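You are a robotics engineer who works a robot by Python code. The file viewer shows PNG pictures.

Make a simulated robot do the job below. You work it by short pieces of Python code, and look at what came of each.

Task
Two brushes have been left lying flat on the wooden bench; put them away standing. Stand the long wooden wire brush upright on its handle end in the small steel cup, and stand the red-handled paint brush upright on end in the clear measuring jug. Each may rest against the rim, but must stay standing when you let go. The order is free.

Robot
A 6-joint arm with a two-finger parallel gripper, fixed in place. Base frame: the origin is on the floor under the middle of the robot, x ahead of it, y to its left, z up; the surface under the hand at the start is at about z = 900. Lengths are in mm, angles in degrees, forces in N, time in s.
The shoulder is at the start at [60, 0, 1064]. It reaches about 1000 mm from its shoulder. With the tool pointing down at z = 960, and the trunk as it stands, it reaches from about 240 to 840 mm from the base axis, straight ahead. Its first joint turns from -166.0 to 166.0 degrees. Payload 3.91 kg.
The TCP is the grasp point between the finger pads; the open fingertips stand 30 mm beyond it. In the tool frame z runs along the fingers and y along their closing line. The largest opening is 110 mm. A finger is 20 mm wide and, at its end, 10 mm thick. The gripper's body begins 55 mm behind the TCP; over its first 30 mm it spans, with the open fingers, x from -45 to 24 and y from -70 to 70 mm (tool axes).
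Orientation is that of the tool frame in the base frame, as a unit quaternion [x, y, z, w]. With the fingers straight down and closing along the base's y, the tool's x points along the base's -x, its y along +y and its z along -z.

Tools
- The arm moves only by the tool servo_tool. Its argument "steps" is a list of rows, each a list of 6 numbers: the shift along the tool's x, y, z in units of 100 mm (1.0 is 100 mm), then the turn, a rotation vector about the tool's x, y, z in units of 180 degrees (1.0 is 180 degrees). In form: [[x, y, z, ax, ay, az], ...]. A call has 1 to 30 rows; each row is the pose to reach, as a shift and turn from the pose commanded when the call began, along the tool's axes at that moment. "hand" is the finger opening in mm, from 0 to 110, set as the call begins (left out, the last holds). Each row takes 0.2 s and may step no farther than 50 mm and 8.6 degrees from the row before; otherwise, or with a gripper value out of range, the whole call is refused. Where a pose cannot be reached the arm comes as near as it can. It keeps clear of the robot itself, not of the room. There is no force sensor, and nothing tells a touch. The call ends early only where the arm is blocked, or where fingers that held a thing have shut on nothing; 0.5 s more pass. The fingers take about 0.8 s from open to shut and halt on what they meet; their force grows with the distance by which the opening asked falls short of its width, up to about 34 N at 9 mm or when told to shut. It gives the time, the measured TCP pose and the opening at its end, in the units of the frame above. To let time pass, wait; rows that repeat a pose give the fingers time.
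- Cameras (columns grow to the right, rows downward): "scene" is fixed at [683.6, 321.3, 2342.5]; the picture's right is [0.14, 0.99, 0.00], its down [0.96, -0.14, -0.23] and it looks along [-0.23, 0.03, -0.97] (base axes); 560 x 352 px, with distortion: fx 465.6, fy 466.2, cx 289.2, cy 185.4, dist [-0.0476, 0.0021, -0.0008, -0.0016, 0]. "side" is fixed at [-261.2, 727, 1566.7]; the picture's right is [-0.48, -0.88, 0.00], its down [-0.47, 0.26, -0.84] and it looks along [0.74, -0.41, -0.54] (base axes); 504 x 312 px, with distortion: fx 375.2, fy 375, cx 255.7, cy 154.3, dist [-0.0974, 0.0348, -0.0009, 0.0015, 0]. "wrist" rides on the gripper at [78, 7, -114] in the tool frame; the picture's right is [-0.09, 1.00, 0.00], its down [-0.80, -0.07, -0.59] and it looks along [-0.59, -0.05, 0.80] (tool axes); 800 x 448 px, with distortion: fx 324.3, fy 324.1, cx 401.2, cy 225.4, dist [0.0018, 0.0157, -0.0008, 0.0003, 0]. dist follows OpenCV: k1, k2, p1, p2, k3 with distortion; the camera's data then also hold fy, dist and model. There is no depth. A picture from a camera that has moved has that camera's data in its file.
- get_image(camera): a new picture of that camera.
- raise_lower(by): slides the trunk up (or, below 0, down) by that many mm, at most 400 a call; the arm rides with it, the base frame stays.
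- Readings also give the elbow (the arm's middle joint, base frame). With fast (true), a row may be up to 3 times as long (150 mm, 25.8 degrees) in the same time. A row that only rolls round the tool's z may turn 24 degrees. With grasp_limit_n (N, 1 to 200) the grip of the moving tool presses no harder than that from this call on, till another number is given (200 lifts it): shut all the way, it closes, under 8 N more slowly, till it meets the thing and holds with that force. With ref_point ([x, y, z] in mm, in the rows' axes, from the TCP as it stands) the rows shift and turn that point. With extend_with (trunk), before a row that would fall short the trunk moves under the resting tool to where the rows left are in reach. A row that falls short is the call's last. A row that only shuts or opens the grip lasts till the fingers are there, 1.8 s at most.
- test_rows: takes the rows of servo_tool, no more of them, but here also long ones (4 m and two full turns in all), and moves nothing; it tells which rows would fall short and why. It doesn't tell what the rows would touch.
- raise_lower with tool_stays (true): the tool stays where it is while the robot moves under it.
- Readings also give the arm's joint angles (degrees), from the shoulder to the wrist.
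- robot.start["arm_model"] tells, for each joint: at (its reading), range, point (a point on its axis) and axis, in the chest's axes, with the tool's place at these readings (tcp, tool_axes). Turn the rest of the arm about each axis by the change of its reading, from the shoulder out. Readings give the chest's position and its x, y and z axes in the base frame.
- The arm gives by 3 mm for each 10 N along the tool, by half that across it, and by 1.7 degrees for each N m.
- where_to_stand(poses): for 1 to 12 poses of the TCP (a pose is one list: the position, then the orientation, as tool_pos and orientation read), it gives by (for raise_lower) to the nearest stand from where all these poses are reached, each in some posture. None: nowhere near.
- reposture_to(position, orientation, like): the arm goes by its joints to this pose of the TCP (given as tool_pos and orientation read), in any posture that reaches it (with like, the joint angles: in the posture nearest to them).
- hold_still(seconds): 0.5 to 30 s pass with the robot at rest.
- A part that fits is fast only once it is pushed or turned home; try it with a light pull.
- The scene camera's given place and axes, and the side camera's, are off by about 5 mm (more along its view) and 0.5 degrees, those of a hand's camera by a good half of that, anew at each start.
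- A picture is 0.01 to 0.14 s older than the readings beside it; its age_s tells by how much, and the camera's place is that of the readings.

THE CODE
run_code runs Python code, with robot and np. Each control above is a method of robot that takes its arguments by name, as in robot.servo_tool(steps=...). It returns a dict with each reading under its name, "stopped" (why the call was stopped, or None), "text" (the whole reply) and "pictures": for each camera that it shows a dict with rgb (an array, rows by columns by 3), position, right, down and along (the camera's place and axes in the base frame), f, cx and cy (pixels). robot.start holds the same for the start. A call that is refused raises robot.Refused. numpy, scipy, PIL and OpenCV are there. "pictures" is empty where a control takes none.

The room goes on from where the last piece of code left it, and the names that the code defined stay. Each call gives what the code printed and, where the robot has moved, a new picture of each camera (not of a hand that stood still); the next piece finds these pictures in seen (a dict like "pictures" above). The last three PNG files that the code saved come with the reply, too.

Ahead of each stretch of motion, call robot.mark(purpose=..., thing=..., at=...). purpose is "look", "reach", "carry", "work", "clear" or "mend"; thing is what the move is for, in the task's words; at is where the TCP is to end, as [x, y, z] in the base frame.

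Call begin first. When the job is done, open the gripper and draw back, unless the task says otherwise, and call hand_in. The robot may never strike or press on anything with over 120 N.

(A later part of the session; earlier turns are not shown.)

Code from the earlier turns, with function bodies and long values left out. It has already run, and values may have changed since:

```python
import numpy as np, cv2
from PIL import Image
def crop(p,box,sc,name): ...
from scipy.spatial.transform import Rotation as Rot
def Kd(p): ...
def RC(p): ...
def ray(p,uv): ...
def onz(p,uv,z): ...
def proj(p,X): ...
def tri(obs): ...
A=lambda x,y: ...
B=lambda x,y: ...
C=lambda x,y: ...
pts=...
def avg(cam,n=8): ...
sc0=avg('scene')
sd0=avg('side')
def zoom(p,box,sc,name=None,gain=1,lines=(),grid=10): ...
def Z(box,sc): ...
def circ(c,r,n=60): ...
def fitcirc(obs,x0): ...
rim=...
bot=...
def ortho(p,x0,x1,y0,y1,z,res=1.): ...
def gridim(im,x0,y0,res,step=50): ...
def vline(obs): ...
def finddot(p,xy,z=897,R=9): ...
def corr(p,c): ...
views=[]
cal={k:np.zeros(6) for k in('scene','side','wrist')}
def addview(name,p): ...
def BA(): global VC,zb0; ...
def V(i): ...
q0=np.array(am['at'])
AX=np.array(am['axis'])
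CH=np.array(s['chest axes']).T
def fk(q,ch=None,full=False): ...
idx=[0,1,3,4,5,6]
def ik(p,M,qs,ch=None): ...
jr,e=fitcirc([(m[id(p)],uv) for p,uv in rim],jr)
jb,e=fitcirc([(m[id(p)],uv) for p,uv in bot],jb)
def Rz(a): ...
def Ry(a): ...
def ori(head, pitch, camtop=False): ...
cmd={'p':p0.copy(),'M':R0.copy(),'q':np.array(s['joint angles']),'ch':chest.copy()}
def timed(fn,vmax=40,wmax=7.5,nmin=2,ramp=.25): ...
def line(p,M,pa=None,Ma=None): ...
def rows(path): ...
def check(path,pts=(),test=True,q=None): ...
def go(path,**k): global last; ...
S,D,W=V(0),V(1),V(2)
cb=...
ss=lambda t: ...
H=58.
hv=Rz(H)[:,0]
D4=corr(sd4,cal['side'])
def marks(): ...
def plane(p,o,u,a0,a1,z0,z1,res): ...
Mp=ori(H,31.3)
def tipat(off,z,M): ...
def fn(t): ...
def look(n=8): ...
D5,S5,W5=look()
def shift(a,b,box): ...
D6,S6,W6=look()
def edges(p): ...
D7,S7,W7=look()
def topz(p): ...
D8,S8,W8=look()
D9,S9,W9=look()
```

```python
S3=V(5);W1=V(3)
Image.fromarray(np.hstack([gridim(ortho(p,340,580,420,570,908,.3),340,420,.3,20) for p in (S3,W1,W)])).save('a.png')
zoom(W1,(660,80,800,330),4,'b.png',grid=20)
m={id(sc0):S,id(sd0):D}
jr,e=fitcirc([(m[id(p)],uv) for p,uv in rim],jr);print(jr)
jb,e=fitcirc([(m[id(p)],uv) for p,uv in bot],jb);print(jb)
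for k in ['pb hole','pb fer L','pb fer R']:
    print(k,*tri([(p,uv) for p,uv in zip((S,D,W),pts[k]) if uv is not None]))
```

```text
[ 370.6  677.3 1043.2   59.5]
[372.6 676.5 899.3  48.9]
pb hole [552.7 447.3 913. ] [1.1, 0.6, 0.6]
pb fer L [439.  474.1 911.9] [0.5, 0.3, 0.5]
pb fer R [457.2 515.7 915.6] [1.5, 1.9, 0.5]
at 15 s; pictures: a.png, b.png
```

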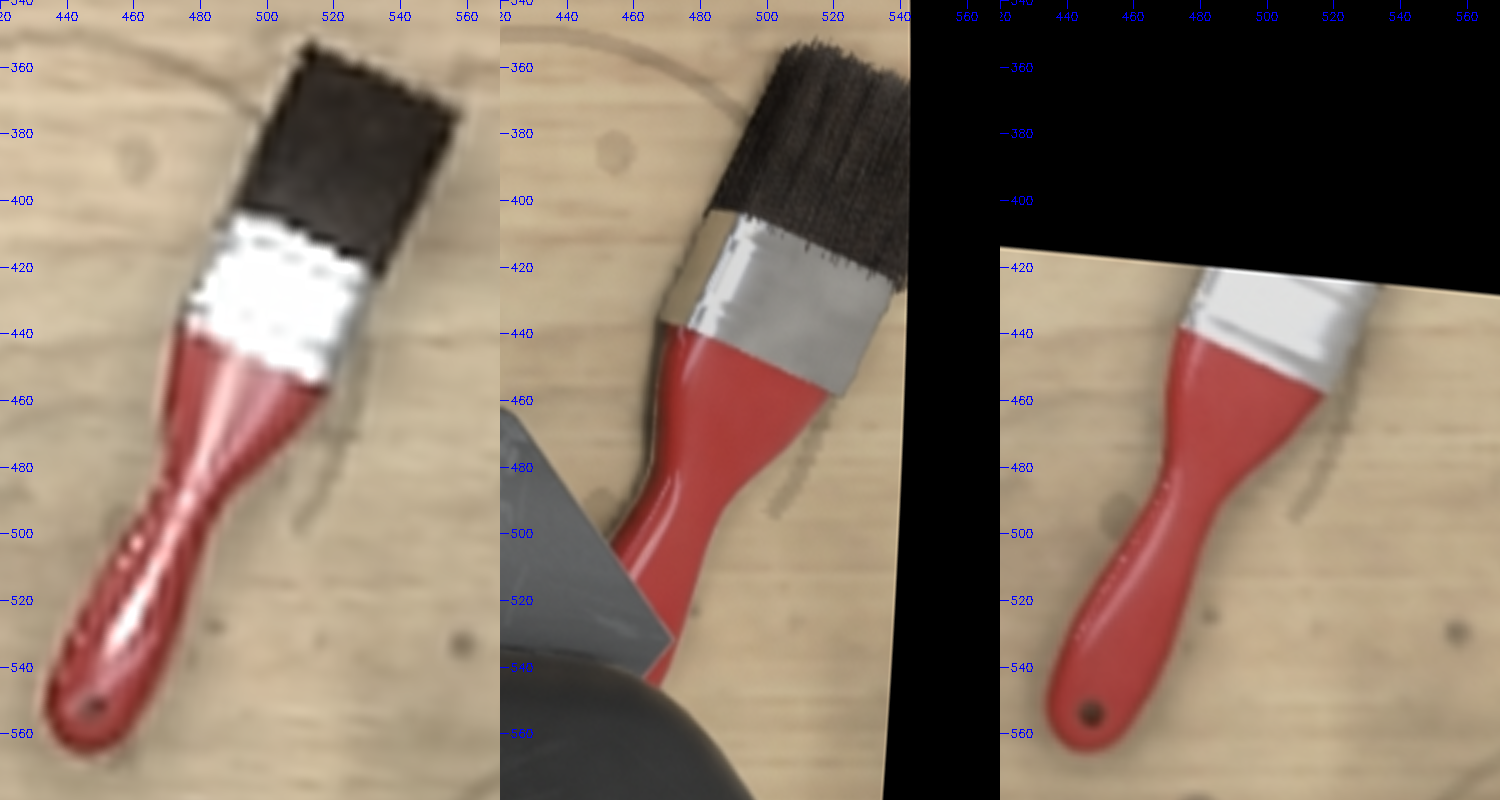

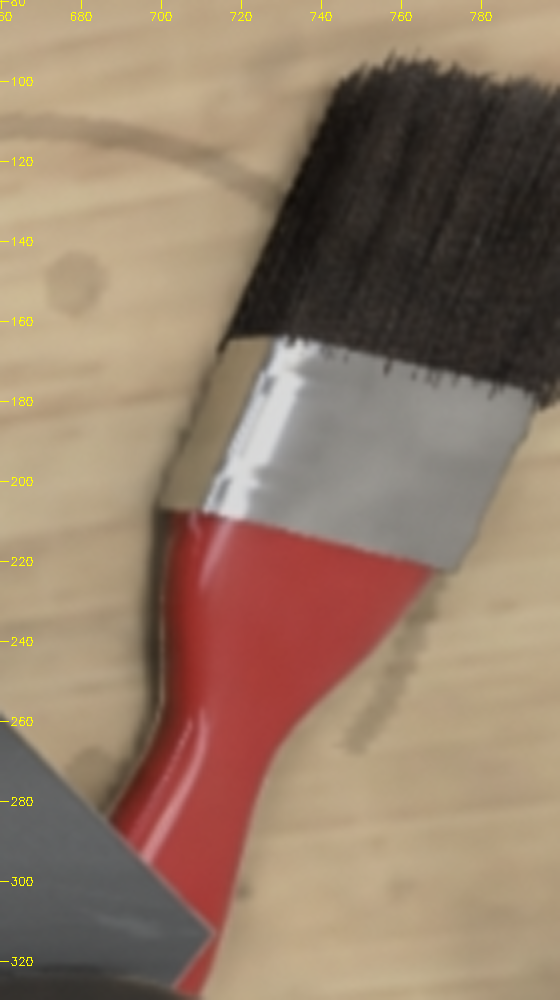

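```python
def boxpts(x,y,z,n=5):
    return np.array([[a,b,c] for a in np.linspace(*x,n) for b in np.linspace(*y,n+4) for c in np.linspace(*z,n)])
def cylpts(a,b,r,n=6):
    d=(b-a)/np.linalg.norm(b-a);u=np.cross(d,[.3,.5,.81]);u/=np.linalg.norm(u);v=np.cross(d,u)
    return np.array([a+(b-a)*t+r*(np.cos(w)*u+np.sin(w)*v) for t in np.linspace(0,1,n) for w in np.linspace(0,2*np.pi,20,endpoint=False)])
def body(p,M,q,gap):
    h=gap/2
    T=np.vstack([boxpts((-25,25),(-63,63),(-108,-55)),boxpts((-47,-20),(-17,17),(-90,-55)),boxpts((62,98),(-15,30),(-140,-100)),cylpts(np.array([0,0,-108.]),np.array([0,0,-205.]),42)])
    F=np.vstack([boxpts((-10,10),(sg*h,sg*(h+10)),(8,30)) for sg in(1,-1)]+[boxpts((-10,10),(sg*h,sg*(h+15)),(-55,8)) for sg in(1,-1)])
    _,_,js=fk(q,cmd['ch'],True);wc=js[5];fa=wc-js[4];fa/=np.linalg.norm(fa);a5=np.cross(fa,M[:,2]);a5*=np.sign(q[5])/np.linalg.norm(a5)
    Wp=np.vstack([cylpts(wc-45*a5,wc+95*a5,45),cylpts(wc+60*a5,wc+25*a5-200*fa,42)])
    return p+T@M.T,p+F@M.T,Wp
def dcyl(X,c,r,top):
    d=np.hypot(X[:,0]-c[0],X[:,1]-c[1])-r;h=X[:,2]-top
    return np.where((d>0)&(h>0),np.hypot(d,h),np.maximum(d,h)).min()
def djug(X):
    rr=np.hypot(X[:,0]-371,X[:,1]-677);z=np.clip(X[:,2],899,1043.5);rw=48+11*(z-899)/144.5
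    return np.hypot(rr-rw,X[:,2]-z).min()-1
def clear(path,gap,held=None,q=None):
    q=cmd['q'] if q is None else q
    for p,M in path:
        q,e=ik(p,M,q,cmd['ch']);B_=body(p,M,q,gap);al=np.vstack(B_)
        print(p,q[idx],round(e,1),'jug',[round(djug(b)) for b in B_],'wb',round(dcyl(al,(671,320),20,1175)),'jar',round(dcyl(al,(667,530),37,1008)),'ymin',round(al[:,1].min()),'zmin',round(al[:,2].min(),1),*([] if held is None else ['held',round(djug(p+held@M.T),1),round((p+held@M.T)[:,2].min())]))
    return q
HB=155.3;ub=Rz(HB)[:,0];endb=np.array([564.5,442.5,906.5])
Mb=ori(HB-180,65);tipc=endb+159*ub;tipc[2]=905;gb=tipc-30*Mb[:,2]
pre=gb+[0,0,60]
pa=cmd['p'].copy()
ctrl=np.array([pa,pa-75*Mp[:,2],pa-90*Mp[:,2]+[-40,10,10],[pre[0]+40,pre[1]-70,1130],pre+[0,0,60],pre])
from math import comb
def bez(c,t): n=len(c)-1;return sum(comb(n,i)*t**i*(1-t)**(n-i)*np.array(c[i],float) for i in range(n+1))
ln=line(pre,Mb)
path=timed(lambda t:(bez(ctrl,t),ln(ss((t-.1)/.8))[1]),vmax=38,wmax=6.5)
q=clear(path,72);clear([(gb+[0,0,30],Mb),(gb,Mb)],72,q=q)
```

```text
[ 651.8  288.3 1088.6] [-18.5  38.3  74.1  67.1  36.2 -85.5] 0.0 jug [389, 367, 480] wb 16 jar 174 ymin 73 zmin 1056.8
[ 630.8  274.2 1104. ] [-18.   34.4  77.8  66.4  36.3 -84.6] 0.0 jug [396, 369, 490] wb 20 jar 197 ymin 62 zmin 1072.7
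[ 605.5  277.3 1114.1] [-21.7  29.9  82.3  60.7  29.5 -73.5] 0.0 jug [381, 355, 475] wb 25 jar 204 ymin 71 zmin 1087.3
[ 587.4  287.4 1117.7] [-26.9  27.4  85.5  50.1  22.4 -56.7] 0.0 jug [361, 339, 457] wb 32 jar 201 ymin 89 zmin 1089.4
[ 571.2  299.9 1119. ] [-33.1  26.   89.1  30.6  15.5 -30.3] 0.0 jug [338, 321, 432] wb 40 jar 196 ymin 111 zmin 1089.2
[ 555.9  314.1 1118.9] [-38.9  25.7  94.7  -3.1  10.2  10.6] 0.0 jug [315, 302, 380] wb 51 jar 190 ymin 135 zmin 1087.6
[ 541.2  329.4 1117.6] [-41.7  25.9  99.2 -37.3  10.3  50.9] 0.0 jug [291, 283, 330] wb 66 jar 183 ymin 150 zmin 1085.1
[ 526.8  345.7 1115.3] [-45.2  26.4  98.9 -46.2  16.7  66.6] 0.0 jug [267, 262, 302] wb 82 jar 177 ymin 163 zmin 1081.9
[ 512.7  362.8 1111.9] [-49.2  27.4  96.9 -46.5  24.3  74.1] 0.0 jug [242, 241, 279] wb 101 jar 172 ymin 181 zmin 1077.8
[ 498.7  380.6 1107.3] [-53.1  29.   93.9 -44.6  32.1  79.4] 0.0 jug [218, 219, 257] wb 121 jar 167 ymin 203 zmin 1072.9
[ 484.8  399.1 1101.5] [-56.6  31.1  90.2 -41.8  39.5  83.9] 0.0 jug [193, 197, 234] wb 142 jar 163 ymin 228 zmin 1067.0
[ 471.   418.3 1094.2] [-59.7  33.6  86.  -38.8  46.7  88. ] 0.0 jug [168, 174, 212] wb 165 jar 160 ymin 255 zmin 1059.9
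[ 457.1  438.3 1085. ] [-62.4  36.6  81.4 -35.6  53.5  92. ] 0.0 jug [142, 151, 190] wb 189 jar 160 ymin 284 zmin 1051.1
[ 442.9  459.4 1072.8] [-64.7  40.1  76.3 -32.3  59.9  96. ] 0.0 jug [114, 125, 167] wb 215 jar 162 ymin 314 zmin 1039.6
[ 427.8  482.8 1054.6] [-66.7  44.3  70.9 -29.1  65.6 100.3] 0.0 jug [82, 95, 141] wb 244 jar 167 ymin 346 zmin 1022.4
[ 414.3  504.6 1027.4] [-68.4  48.5  67.1 -27.1  68.2 104.2] 0.0 jug [46, 64, 112] wb 269 jar 177 ymin 373 zmin 996.0
[ 409.2  513.1 1004.6] [-69.2  50.7  67.1 -27.3  66.6 105.9] 0.0 jug [30, 49, 94] wb 277 jar 182 ymin 381 zmin 973.2
[408.5 514.2 992.2] [-69.2  51.7  67.5 -27.6  65.4 106.7] 0.0 jug [25, 48, 86] wb 279 jar 183 ymin 383 zmin 960.8
[408.5 514.2 962.2] [-69.2  54.   68.7 -28.4  62.3 108.5] 0.0 jug [18, 50, 67] wb 279 jar 183 ymin 385 zmin 930.8
[408.5 514.2 932.2] [-69.2  56.5  69.6 -29.4  59.3 110.3] 0.0 jug [19, 52, 51] wb 279 jar 183 ymin 388 zmin 900.8
at 15 s; pictures: none, as the robot has not moved
```

```python
def axes(q):
    R=np.eye(3);out=[]
    for i in range(7):
        out.append(CH@R@AX[i])
        if i!=2:R=R@Rot.from_rotvec(AX[i]/np.linalg.norm(AX[i])*np.radians(q[i]-q0[i])).as_matrix()
    return out
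_body=body
def body(p,M,q,gap):
    a,b,_=_body(p,M,q,gap);wc=fk(q,cmd['ch'],True)[2][5];ax=axes(q);fa,a5=ax[4],ax[5]
    return a,b,np.vstack([cylpts(wc-45*a5,wc+105*a5,45),cylpts(wc+65*a5,wc+65*a5-250*fa,44)])
ctrl=np.array([pa,pa-80*Mp[:,2],pa-90*Mp[:,2]+[-50,15,15],[pre[0]+40,pre[1]-70,1130],pre+[0,0,60],pre])
def fn(t): return bez(ctrl,t),ori(H+(HB-180-H)*ss((t-.12)/.83),31.3+(65-31.3)*ss((t-.1)/.5))
path=timed(fn,vmax=38,wmax=6.5)
q=clear(path,72)
print(robot.test_rows(steps=rows(path))['text'])
```

```text
[ 652.   288.6 1088.4] [-18.5  38.3  74.   67.1  36.1 -85.5] 0.0 jug [389, 367, 482] wb 16 jar 174 ymin 56 zmin 1056.7
[ 631.9  274.3 1103.8] [-17.8  34.6  77.4  66.1  36.9 -84.9] 0.0 jug [396, 369, 493] wb 19 jar 197 ymin 45 zmin 1072.9
[ 606.8  275.4 1115. ] [-22.   30.2  80.9  54.4  32.1 -70.5] 0.0 jug [384, 357, 465] wb 25 jar 206 ymin 55 zmin 1089.1
[ 590.1  283.3 1119.1] [-27.2  27.9  83.3  39.4  27.8 -51.6] 0.0 jug [367, 343, 427] wb 31 jar 205 ymin 70 zmin 1091.9
[ 575.3  293.7 1121. ] [-32.3  26.6  85.6  22.2  25.6 -29.9] 0.0 jug [349, 328, 391] wb 38 jar 201 ymin 85 zmin 1092.7
[ 561.4  305.6 1121.6] [-36.7  26.2  87.3   6.2  26.1  -8.8] 0.0 jug [330, 313, 364] wb 47 jar 196 ymin 98 zmin 1092.3
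[ 547.8  319.  1121.1] [-40.5  26.4  87.8  -5.6  29.2   8.5] 0.0 jug [310, 296, 341] wb 59 jar 190 ymin 111 zmin 1091.1
[ 534.3  333.6 1119.5] [-43.9  27.   87.2 -13.   33.9  21.9] 0.0 jug [288, 277, 320] wb 73 jar 185 ymin 125 zmin 1088.9
[ 520.7  349.5 1116.9] [-47.2  28.1  85.9 -17.3  39.   32.7] 0.0 jug [265, 257, 300] wb 89 jar 180 ymin 142 zmin 1085.9
[ 507.   366.7 1113.1] [-50.3  29.5  84.1 -19.9  44.   42.3] 0.0 jug [241, 235, 281] wb 108 jar 175 ymin 160 zmin 1081.9
[ 493.1  385.  1108. ] [-53.3  31.1  82.2 -21.8  48.4  51.6] 0.0 jug [216, 212, 261] wb 128 jar 170 ymin 179 zmin 1076.6
[ 479.1  404.4 1101.4] [-56.3  33.   80.6 -23.9  51.9  61.4] 0.0 jug [189, 188, 240] wb 150 jar 167 ymin 198 zmin 1070.0
[ 465.4  424.2 1093.2] [-59.3  35.2  78.9 -26.   55.   71.2] 0.0 jug [163, 165, 220] wb 172 jar 165 ymin 219 zmin 1061.7
[ 452.   444.2 1083. ] [-62.   37.8  76.6 -27.2  58.4  80.1] 0.0 jug [136, 141, 199] wb 195 jar 165 ymin 241 zmin 1051.6
[ 439.   464.3 1070.3] [-64.4  40.7  73.8 -27.7  61.9  88.3] 0.0 jug [108, 117, 178] wb 219 jar 167 ymin 265 zmin 1038.9
[ 426.1  484.9 1053.2] [-66.6  44.2  70.6 -27.6  65.3  96.1] 0.0 jug [79, 91, 155] wb 244 jar 171 ymin 290 zmin 1021.8
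[ 413.9  505.  1026.8] [-68.5  48.4  67.5 -27.2  67.5 103.3] 0.0 jug [45, 63, 128] wb 269 jar 178 ymin 315 zmin 995.4
[ 409.2  513.1 1004.3] [-69.2  50.8  67.1 -27.4  66.6 105.9] 0.0 jug [29, 49, 109] wb 277 jar 182 ymin 326 zmin 972.9
[408.5 514.2 992.2] [-69.2  51.7  67.5 -27.6  65.4 106.7] 0.0 jug [25, 48, 100] wb 279 jar 183 ymin 328 zmin 960.8
every row is in reach
at 15 s; pictures: scene, wrist, side
```

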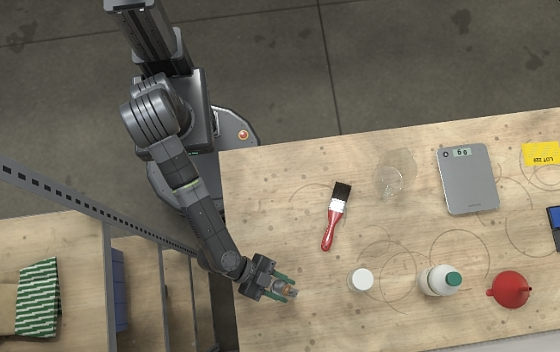

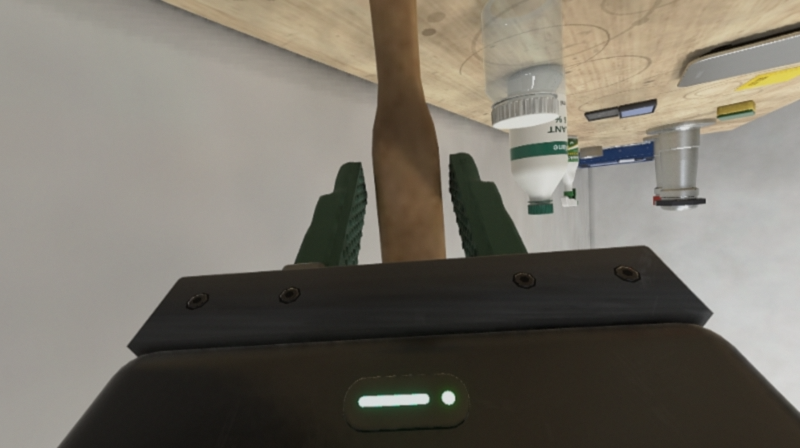

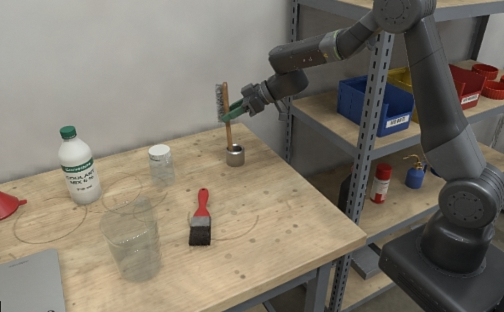

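```python
pb_=pa-45*Mp[:,2]
robot.mark(purpose='clear',thing='long wooden wire brush',at=[float(x) for x in pb_])
r=go(timed(line(pb_,Mp),vmax=20),hand=72)
ctrl=np.array([pb_,pb_-20*Mp[:,2]+[-70,15,10],[pre[0]+40,pre[1]-70,1130],pre+[0,0,60],pre])
def fn(t): return bez(ctrl,t),ori(H+(HB-180-H)*(.5*ss(t/.95)+.5*min(1,t/.95)),31.3+(65-31.3)*(1-(1-min(1,t/.6))**1.7))
path=timed(fn,vmax=38,wmax=7)
q=clear(path,72)
assert min(dcyl(np.vstack(_body(p,M,q,72)[:2]),(671,320),20,1175) for p,M in path)>18
robot.mark(purpose='reach',thing='red-handled paint brush',at=[float(x) for x in gb])
r=go(path)
wr10=avg('wrist',3);addview('wrist',wr10);BA();W10=V(len(views)-1);D10=corr(avg('side',6),cal['side']);print(topz(D10))
Image.fromarray(np.hstack([gridim(ortho(p,340,580,420,570,910,.3),340,420,.3,20) for p in (V(5),W10)])).save('a.png')
```

```text
clock: 16.6
tool_pos: [638.6, 267.3, 1102.6]
orientation: [-0.422, 0.763, 0.239, 0.427]
finger_gap: 72.4
joint angles: [-16.7, 34.9, 0.0, 76.9, 66.5, 38.1, -85.5]
elbow: [256.6, 58.9, 1447.9]
joints allow a turn about the tool's z of: [250.0, -80.0]
trunk travel left (down, up): [-479.0, 61.0]
chest position: [0.1, 0.6, 1065.0]
chest axes: [[1.0, 0.0, -0.0012], [0.0, 1.0, -0.0006], [0.0012, 0.0006, 1.0]]
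stopped None err [-0.3  1.2 -1.5] [0.  0.3 0. ]
[ 630.5  266.9 1106.2] [-18.3  33.6  77.7  61.5  36.1 -80. ] 0.0 jug [401, 375, 491] wb 28 jar 204 ymin 45 zmin 1080.3
[ 613.3  272.2 1109.8] [-22.3  31.   79.9  50.3  32.2 -66.4] 0.0 jug [387, 362, 459] wb 26 jar 204 ymin 58 zmin 1083.3
[ 591.7  284.4 1113.1] [-28.2  28.6  82.9  33.6  28.2 -45.3] 0.0 jug [364, 342, 415] wb 30 jar 200 ymin 76 zmin 1085.2
[ 570.3  301.1 1115. ] [-34.3  27.3  85.8  15.1  26.5 -21.1] 0.0 jug [337, 319, 374] wb 39 jar 194 ymin 94 zmin 1085.9
[ 549.5  320.7 1115.2] [-39.8  26.9  87.7  -1.2  27.7   1.9] 0.0 jug [309, 293, 341] wb 55 jar 187 ymin 110 zmin 1085.4
[ 529.6  342.1 1113.8] [-44.7  27.3  88.1 -12.5  31.6  20.3] 0.0 jug [279, 267, 314] wb 75 jar 181 ymin 128 zmin 1083.4
[ 510.6  364.6 1110.7] [-49.   28.5  87.  -19.   36.9  34.6] 0.0 jug [248, 238, 288] wb 99 jar 176 ymin 147 zmin 1079.9
[ 492.7  387.6 1105.8] [-53.   30.2  85.  -22.4  42.4  46.2] 0.0 jug [217, 209, 264] wb 124 jar 173 ymin 170 zmin 1074.7
[ 475.8  410.5 1099. ] [-56.6  32.4  82.5 -24.3  47.5  56.4] 0.0 jug [186, 181, 242] wb 150 jar 171 ymin 193 zmin 1067.7
[ 460.1  432.9 1090.1] [-59.8  35.   79.8 -25.5  52.1  66.1] 0.0 jug [156, 153, 220] wb 176 jar 171 ymin 218 zmin 1058.7
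[ 445.7  454.4 1078.8] [-62.7  37.8  77.3 -26.9  55.8  75.8] 0.0 jug [127, 127, 198] wb 202 jar 172 ymin 242 zmin 1047.4
[ 432.9  474.2 1064.9] [-65.2  40.9  74.5 -27.8  59.4  84.9] 0.0 jug [98, 103, 176] wb 226 jar 174 ymin 266 zmin 1033.5
[ 421.9  491.8 1047.7] [-67.1  44.3  71.5 -27.9  62.8  93.1] 0.0 jug [70, 81, 154] wb 248 jar 177 ymin 290 zmin 1016.3
[ 413.1  506.5 1025.3] [-68.6  48.   68.5 -27.6  65.6 100.8] 0.0 jug [43, 61, 129] wb 267 jar 181 ymin 312 zmin 993.9
[ 409.2  513.2 1004.5] [-69.2  50.8  67.  -27.3  66.6 105.9] 0.0 jug [29, 49, 109] wb 278 jar 182 ymin 326 zmin 973.1
[408.5 514.2 992.2] [-69.2  51.7  67.5 -27.6  65.4 106.7] 0.0 jug [25, 48, 100] wb 279 jar 183 ymin 328 zmin 960.8
clock: 20.2
tool_pos: [407.1, 515.2, 989.5]
orientation: [0.211, 0.953, -0.045, 0.212]
finger_gap: 72.4
joint angles: [-69.5, 51.3, 0.0, 68.4, -27.9, 64.8, 107.5]
elbow: [166.0, 285.5, 1372.0]
joints allow a turn about the tool's z of: [60.0, -280.0]
trunk travel left (down, up): [-479.0, 61.0]
chest position: [0.7, 2.2, 1064.4]
chest axes: [[1.0, 0.0, -0.0004], [0.0, 1.0, -0.0021], [0.0004, 0.0021, 1.0]]
stopped None err [-1.4  1.  -2.7] [ 0.2 -0.1 -0.2]
wrist 5 [0, 1, 2, 24, 25]
scene [-0.87, -0.75, 4.39, 0.1, -0.23, -0.47]
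side [0.93, -0.03, 2.77, 0.08, 0.17, -0.03]
wrist [-2.8, 1.57, 3.43, -0.03, -0.04, 0.21]
bench 899.639974759932 sd z,x,y [0.9 1.  0.8] rms 0.3499731785079832 max 3.0755267868554483 dot0 [587.1 480.4]
(np.float64(1162.25), -25.57)
at 20 s; pictures: scene, wrist, side, a.png
```

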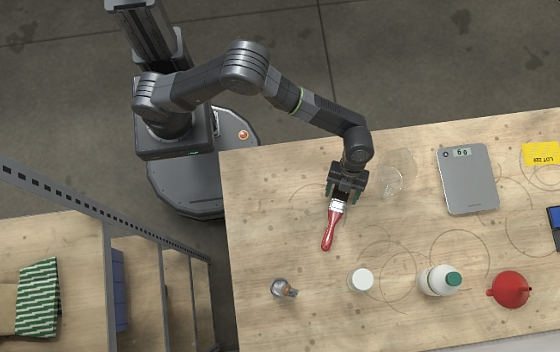

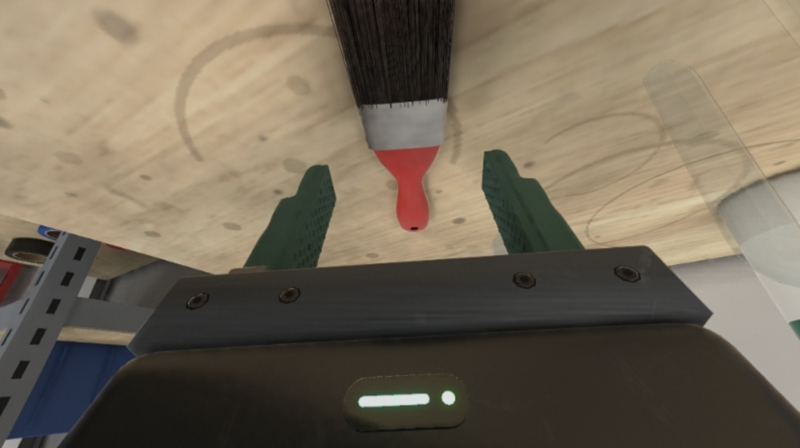

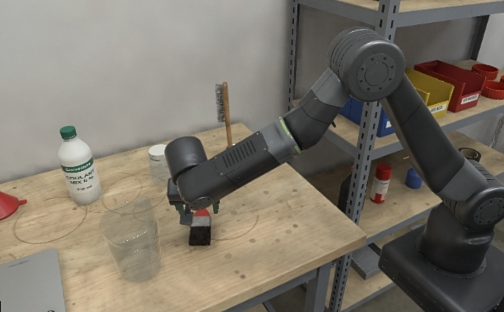

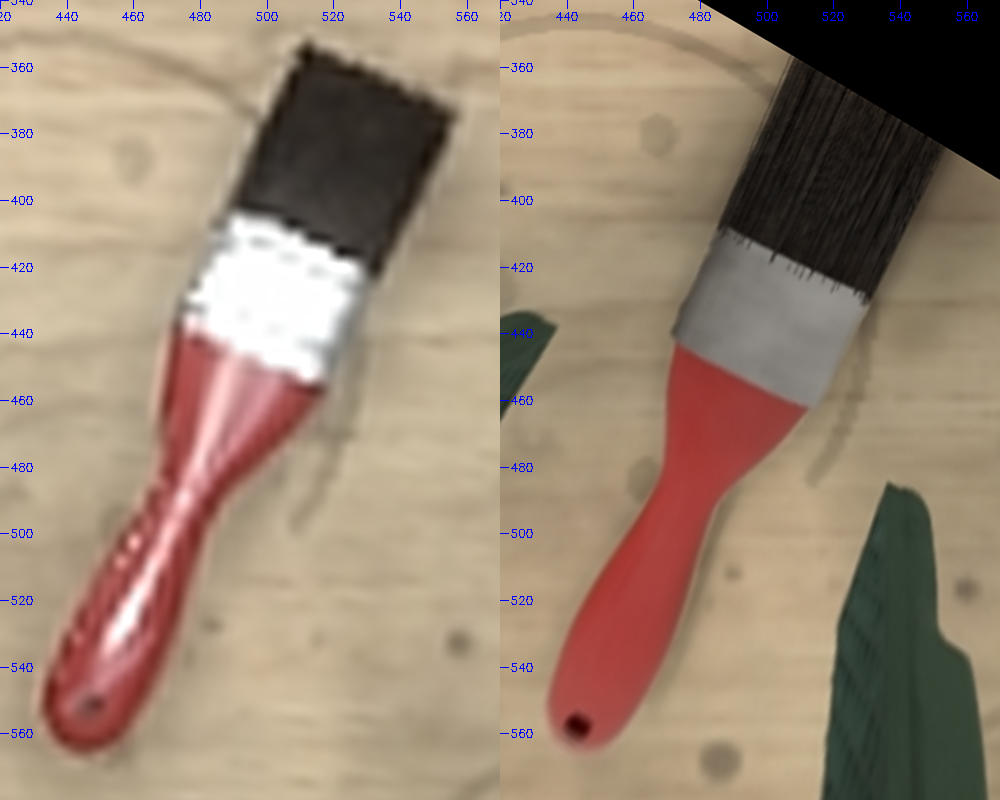

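```python
print(wr10['position']-Mb@[78,7,-114]-cmd['p'],RC(wr10)@VC[-1][:3],np.round(VC[-1][3:],2).tolist(),fk(cmd['q'],cmd['ch'])[0]-cmd['p'])
for uv in[(358.5,106),(447,99),(368,149),(445,143)]:
    X=onz(W10,uv,912)-endb;print(uv,round(X@ub,1),round(X@Rz(HB)[:,1],1))
gb2=gb+[0.8,-0.8,2.8]
r=go(timed(line(gb2,Mb),vmax=18))
wr11=avg('wrist',3);zoom(wr11,(250,30,570,280),3.5,'a.png',grid=20)
print(wr11['position']-Mb@[78,7,-114]-cmd['p'])
```

```text
[-2.  -0.6 -3.7] [0.2 0.3 0.1] [-0.04, 0.02, 0.02] [-2.7  0.  -0.7]
(358.5, 106) 162.2 25.4
(447, 99) 160.8 -24.2
(368, 149) 126.7 26.3
(445, 143) 125.6 -24.3
clock: 21.4
tool_pos: [407.6, 514.3, 934.2]
orientation: [0.211, 0.953, -0.045, 0.213]
finger_gap: 72.4
joint angles: [-69.3, 55.8, 0.0, 70.3, -29.5, 59.2, 110.8]
elbow: [175.1, 306.0, 1347.4]
joints allow a turn about the tool's z of: [60.0, -280.0]
trunk travel left (down, up): [-479.0, 61.0]
chest position: [0.8, 2.3, 1064.4]
chest axes: [[1.0, 0.0, -0.0004], [0.0, 1.0, -0.0022], [0.0004, 0.0022, 1.0]]
stopped None err [-1.7  0.9 -0.8] [ 0.2 -0.2 -0.2]
[-1.6  1.5 -2. ]
at 21 s; pictures: scene, wrist, side, a.png
```

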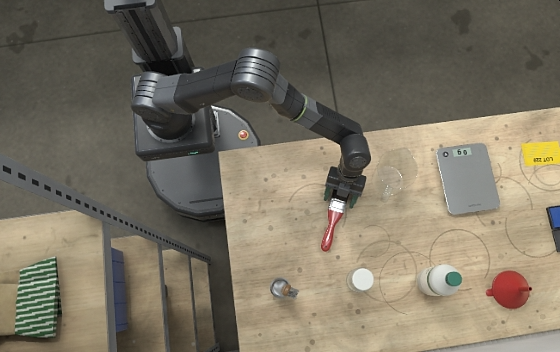

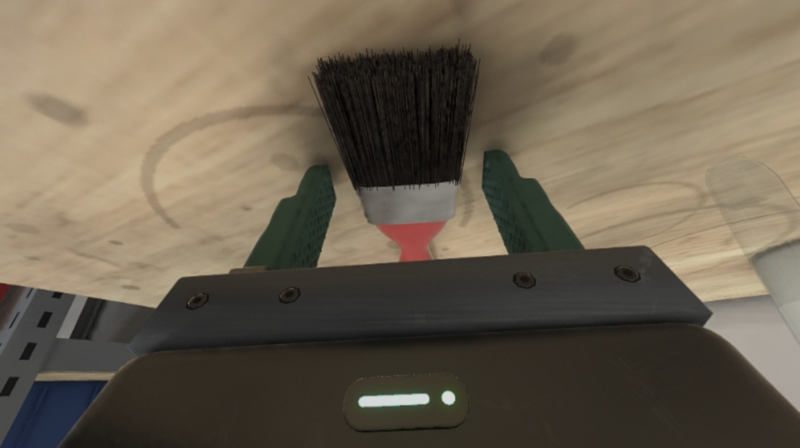

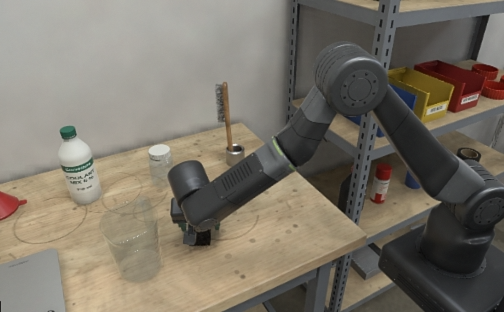

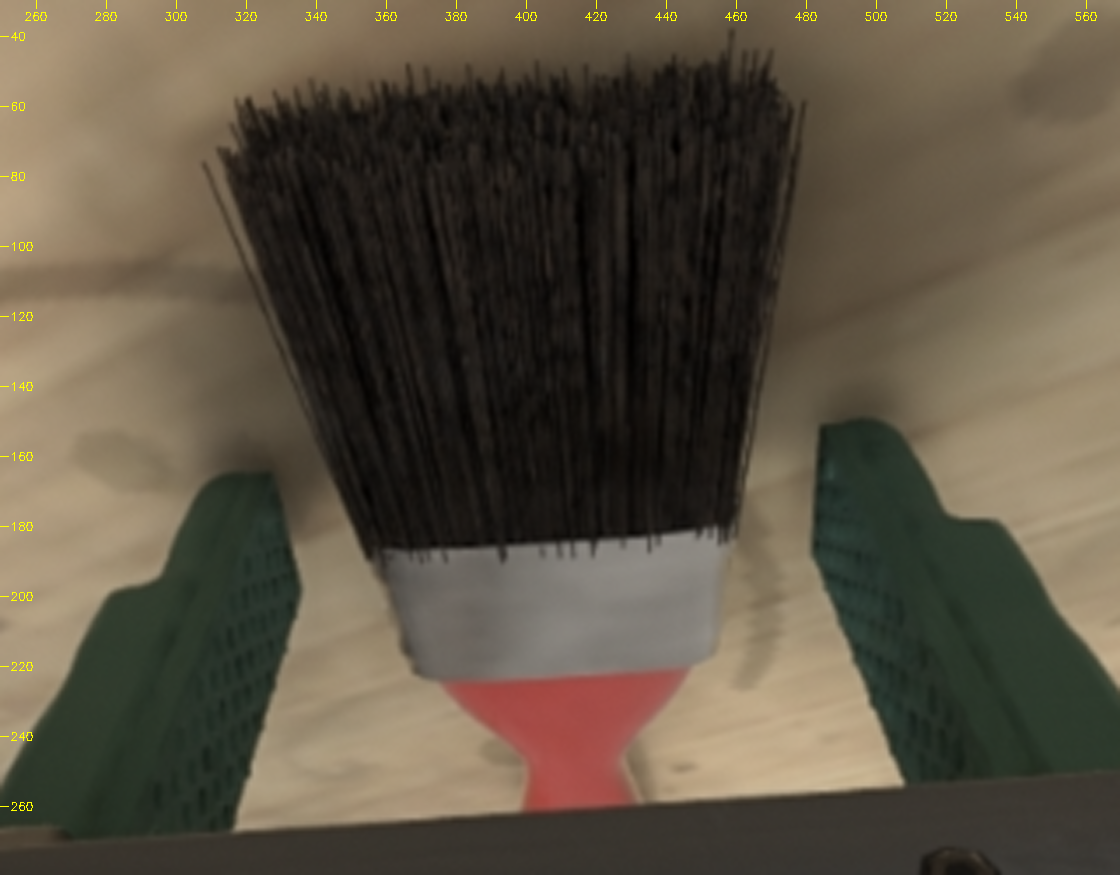

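```python
r=go([(gb2,Mb)],hand=0)
wr12=avg('wrist',3);zoom(wr12,(250,30,570,280),3.5,'a.png',grid=20)
act=gb2+[-1.7,0.7,-1.6]
lb=Rz(HB)[:,1]
prof=[(0,2,3),(5,10,5),(15,13,6),(40,12,6),(80,7,6),(100,11,6),(128,24,7.5),(135,25,7.5),(142,25,7.5),(150,25,7.5),(165,25,7.5),(221,26,6)]
held=np.array([Mb.T@(endb+[0,0,.6]+s_*ub+a*w*lb+b*h*np.array([0,0,1])-act) for s_,w,h in prof for a in(-1,1) for b in(-1,1)])
endT=Mb.T@(endb+[0,0,.6]-act);upT=Mb.T@ub;print(endT,upT)
jc=np.array([370.5,677,0])
for HJ in (100,110,120,135):
    Mj=ori(HJ,25+10,True);hj=Rz(HJ)[:,0];pj=jc+[0,0,904]+18*hj-Mj@endT
    clear([(pj,Mj)],62,held,q=[-57,50,0,55,55,55,100])
```

```text
clock: 22.9
tool_pos: [407.3, 514.3, 933.7]
orientation: [0.209, 0.953, -0.046, 0.212]
finger_gap: 49.8
joint angles: [-69.3, 55.9, 0.0, 70.2, -29.4, 59.4, 110.6]
elbow: [177.5, 309.7, 1346.4]
joints allow a turn about the tool's z of: [60.0, -280.0]
trunk travel left (down, up): [-479.0, 61.0]
chest position: [0.8, 2.3, 1064.4]
chest axes: [[1.0, 0.0, -0.0004], [0.0, 1.0, -0.0022], [0.0004, 0.0022, 1.0]]
stopped None err [-2.   0.9 -1.3] [ 0.  -0.1 -0. ]
[-145.2    0.5   96.7] [ 0.9  0.  -0.4]
[ 366.2  698.6 1078.4] [-61.5  50.6  52.6  51.1  40.9 112.4] 0.0 jug [28, 9, 117] wb 266 jar 227 ymin 326 zmin 1053.0 held 1.7 903
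[ 362.5  697.6 1078.4] [-59.7  52.8  48.   53.6  51.6 105.2] 0.0 jug [28, 9, 117] wb 251 jar 221 ymin 332 zmin 1053.0 held 1.6 903
[ 359.1  695.9 1078.4] [-58.3  55.6  42.4  54.6  62.2 100.1] 0.0 jug [28, 9, 117] wb 242 jar 207 ymin 342 zmin 1053.0 held 1.6 903
[ 354.6  692.3 1078.4] [-57.2  60.8  32.2  54.9  78.3  94.6] 0.0 jug [28, 9, 117] wb 239 jar 195 ymin 362 zmin 1053.0 held 1.5 903
at 23 s; pictures: scene, wrist, side, a.png
```

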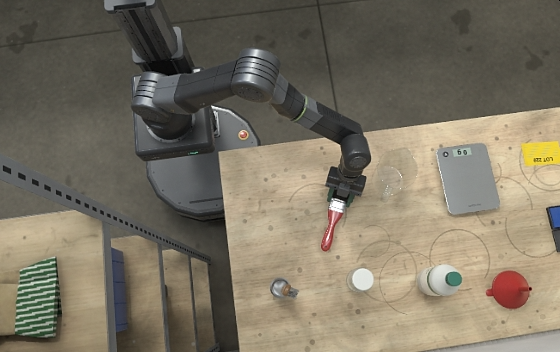

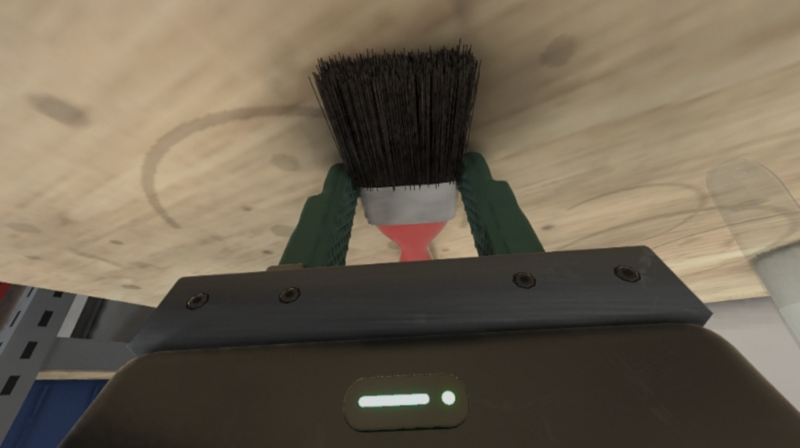

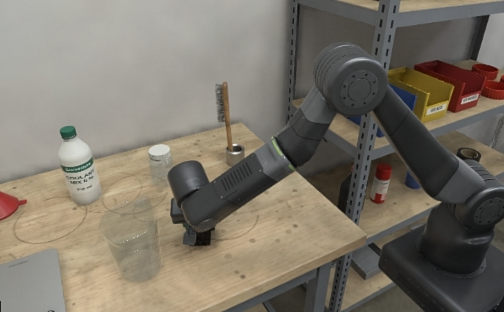

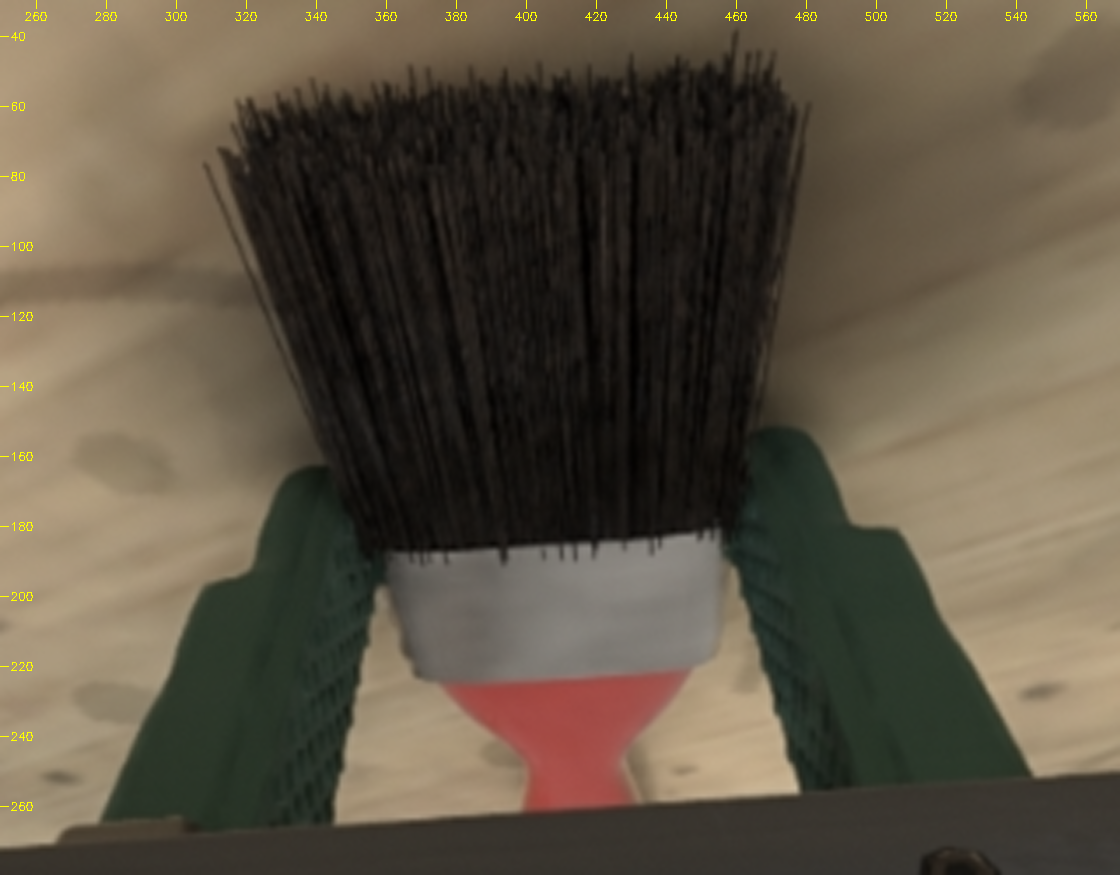

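```python
HJ=96.;hj=Rz(HJ)[:,0];lj=Rz(HJ)[:,1]
Mjh=ori(HJ,30,True);pjh=jc+[0,0,1066]+5*hj-Mjh@endT
ctrl=np.array([gb2,gb2+[0,0,170],gb2+[-5,15,300],pjh+[5,-50,15],pjh])
ln=line(pjh,Mjh)
def fn(t): 
    u=np.clip((t-.12)/.88,0,1);return bez(ctrl,t),ln(.6*ss(u)+.4*u)[1]
path=timed(fn,vmax=35,wmax=7)
q=clear(path,50,held);print(len(path),np.degrees(Rot.from_matrix(Mb.T@Mjh).magnitude()))
print([round(dcyl(p+held@M.T,(671,320),20,1175)) for p,M in path],[round(dcyl(p+held@M.T,(445,645),28,1050)) for p,M in path])
```

```text
[409.3 513.5 948.3] [-69.1  54.8  69.6 -28.9  60.7 109.3] 0.0 jug [18, 60, 70] wb 279 jar 186 ymin 333 zmin 916.9 held 68.1 915
[409.2 513.8 974.9] [-69.1  52.8  68.6 -28.1  63.4 107.7] 0.0 jug [21, 58, 87] wb 279 jar 187 ymin 330 zmin 943.5 held 65.7 941
[ 408.9  514.9 1008.2] [-69.3  50.4  66.9 -27.2  67.1 105.7] 0.0 jug [29, 56, 111] wb 280 jar 187 ymin 327 zmin 976.8 held 62.1 974
[ 408.2  517.  1041.5] [-68.9  48.   64.5 -24.4  70.2 104.1] 0.0 jug [49, 64, 139] wb 283 jar 188 ymin 322 zmin 1009.2 held 55.9 1003
[ 407.1  520.6 1074.5] [-68.2  45.7  61.5 -20.4  73.1 103.1] 0.0 jug [82, 71, 171] wb 283 jar 194 ymin 318 zmin 1041.1 held 47.8 1026
[ 405.4  525.9 1106.7] [-67.2  43.8  57.9 -15.3  75.8 103.1] 0.0 jug [119, 77, 207] wb 282 jar 206 ymin 313 zmin 1072.0 held 57.6 1044
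[ 403.5  532.1 1132.8] [-66.2  42.4  54.7 -10.2  77.7 104. ] 0.0 jug [150, 88, 241] wb 283 jar 219 ymin 308 zmin 1097.4 held 80.4 1055
[ 401.5  539.  1154. ] [-65.1  41.3  52.   -5.3  78.7 105.5] 0.0 jug [174, 101, 269] wb 286 jar 232 ymin 303 zmin 1118.4 held 100.1 1062
[ 399.3  546.5 1171.9] [-64.1  40.4  49.8  -0.5  79.  107.5] 0.0 jug [193, 114, 294] wb 288 jar 245 ymin 297 zmin 1135.6 held 111.6 1066
[ 397.   554.6 1187.1] [-63.1  39.7  48.2   4.2  78.5 109.8] 0.0 jug [208, 126, 312] wb 292 jar 257 ymin 291 zmin 1149.7 held 118.7 1069
[ 394.5  563.3 1200.2] [-62.2  39.   47.1   8.8  77.3 112.3] 0.0 jug [220, 135, 325] wb 297 jar 268 ymin 286 zmin 1162.2 held 120.8 1070
[ 391.9  572.6 1211.4] [-61.4  38.4  46.6  13.3  75.4 114.8] 0.0 jug [227, 142, 332] wb 301 jar 279 ymin 280 zmin 1173.3 held 114.8 1070
[ 389.2  582.7 1220.9] [-60.7  37.9  46.5  17.6  72.8 117.3] 0.0 jug [227, 146, 335] wb 306 jar 289 ymin 275 zmin 1183.3 held 103.9 1070
[ 386.4  593.5 1228.8] [-60.2  37.4  46.8  21.9  69.5 119.6] 0.0 jug [224, 151, 332] wb 310 jar 299 ymin 270 zmin 1192.3 held 86.8 1070
[ 383.4  605.3 1235.1] [-59.8  37.   47.5  26.2  65.7 121.6] 0.0 jug [220, 157, 326] wb 312 jar 309 ymin 267 zmin 1200.3 held 64.5 1070
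[ 380.3  618.1 1239.9] [-59.7  36.8  48.3  30.4  61.4 123.4] 0.0 jug [214, 163, 317] wb 312 jar 318 ymin 265 zmin 1207.2 held 41.5 1070
[ 377.2  632.4 1242.9] [-59.7  36.9  49.3  34.8  56.6 124.9] 0.0 jug [206, 169, 304] wb 312 jar 319 ymin 265 zmin 1212.8 held 25.4 1070
[ 373.9  648.9 1243.7] [-60.1  37.3  50.1  39.4  51.4 125.9] 0.0 jug [196, 174, 287] wb 305 jar 318 ymin 268 zmin 1216.6 held 33.6 1069
[ 371.7  662.3 1242.2] [-60.5  38.   50.4  42.6  47.6 126.2] 0.0 jug [188, 174, 272] wb 301 jar 316 ymin 272 zmin 1217.3 held 50.0 1067
[ 370.7  670.8 1240.1] [-60.8  38.7  50.3  44.2  45.7 126.3] 0.0 jug [183, 173, 262] wb 299 jar 315 ymin 277 zmin 1216.4 held 50.8 1066
20 100.3058281899118
[140, 140, 141, 143, 147, 154, 164, 176, 191, 208, 227, 248, 271, 294, 319, 346, 375, 405, 427, 440] [83, 83, 82, 79, 75, 74, 82, 92, 99, 105, 105, 97, 84, 68, 51, 36, 30, 35, 43, 50]
at 23 s; pictures: none, as the robot has not moved
```

```python
t=robot.test_rows(steps=rows(path))['text'];print(t);assert 'every row' in t
Mj=ori(HJ,35,True);pj=jc+[0,0,904]+18*hj-Mj@endT
robot.mark(purpose='carry',thing='red-handled paint brush',at=[float(x) for x in pj])
r=go(path)
D13,S13,W13=look()
hp=lambda:cmd['p']+held@cmd['M'].T
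jl=[circ([jc[0],jc[1],1043.5],59.5),circ([jc[0],jc[1],900],48.5)]
zoom(D13,(40,40,220,295),4.2,'a.png',lines=[hp()]+jl,grid=20)
zoom(S13,(340,105,450,215),8,'b.png',lines=[hp()]+jl)
zoom(W13,(250,30,570,280),3.5,'c.png',grid=20)
print(shift(wr12,W13,(360,150,455,255)))
```

```text
every row is in reach
clock: 27.4
tool_pos: [371.2, 670.1, 1240.5]
orientation: [0.579, 0.644, 0.334, -0.371]
finger_gap: 49.8
joint angles: [-60.8, 38.4, 0.0, 50.3, 44.1, 45.9, 126.4]
elbow: [169.0, 199.1, 1430.2]
joints allow a turn about the tool's z of: [40.0, -300.0]
trunk travel left (down, up): [-479.0, 61.0]
chest position: [0.8, 2.1, 1064.4]
chest axes: [[1.0, 0.0, -0.0005], [0.0, 1.0, -0.002], [0.0005, 0.002, 1.0]]
stopped None err [ 0.5 -0.7  0.4] [-0.1 -0.   0.1]
(0.949, [0.07000000029802322, -0.1599999964237213])
at 27 s; pictures: scene, wrist, side, a.png, b.png, c.png
```

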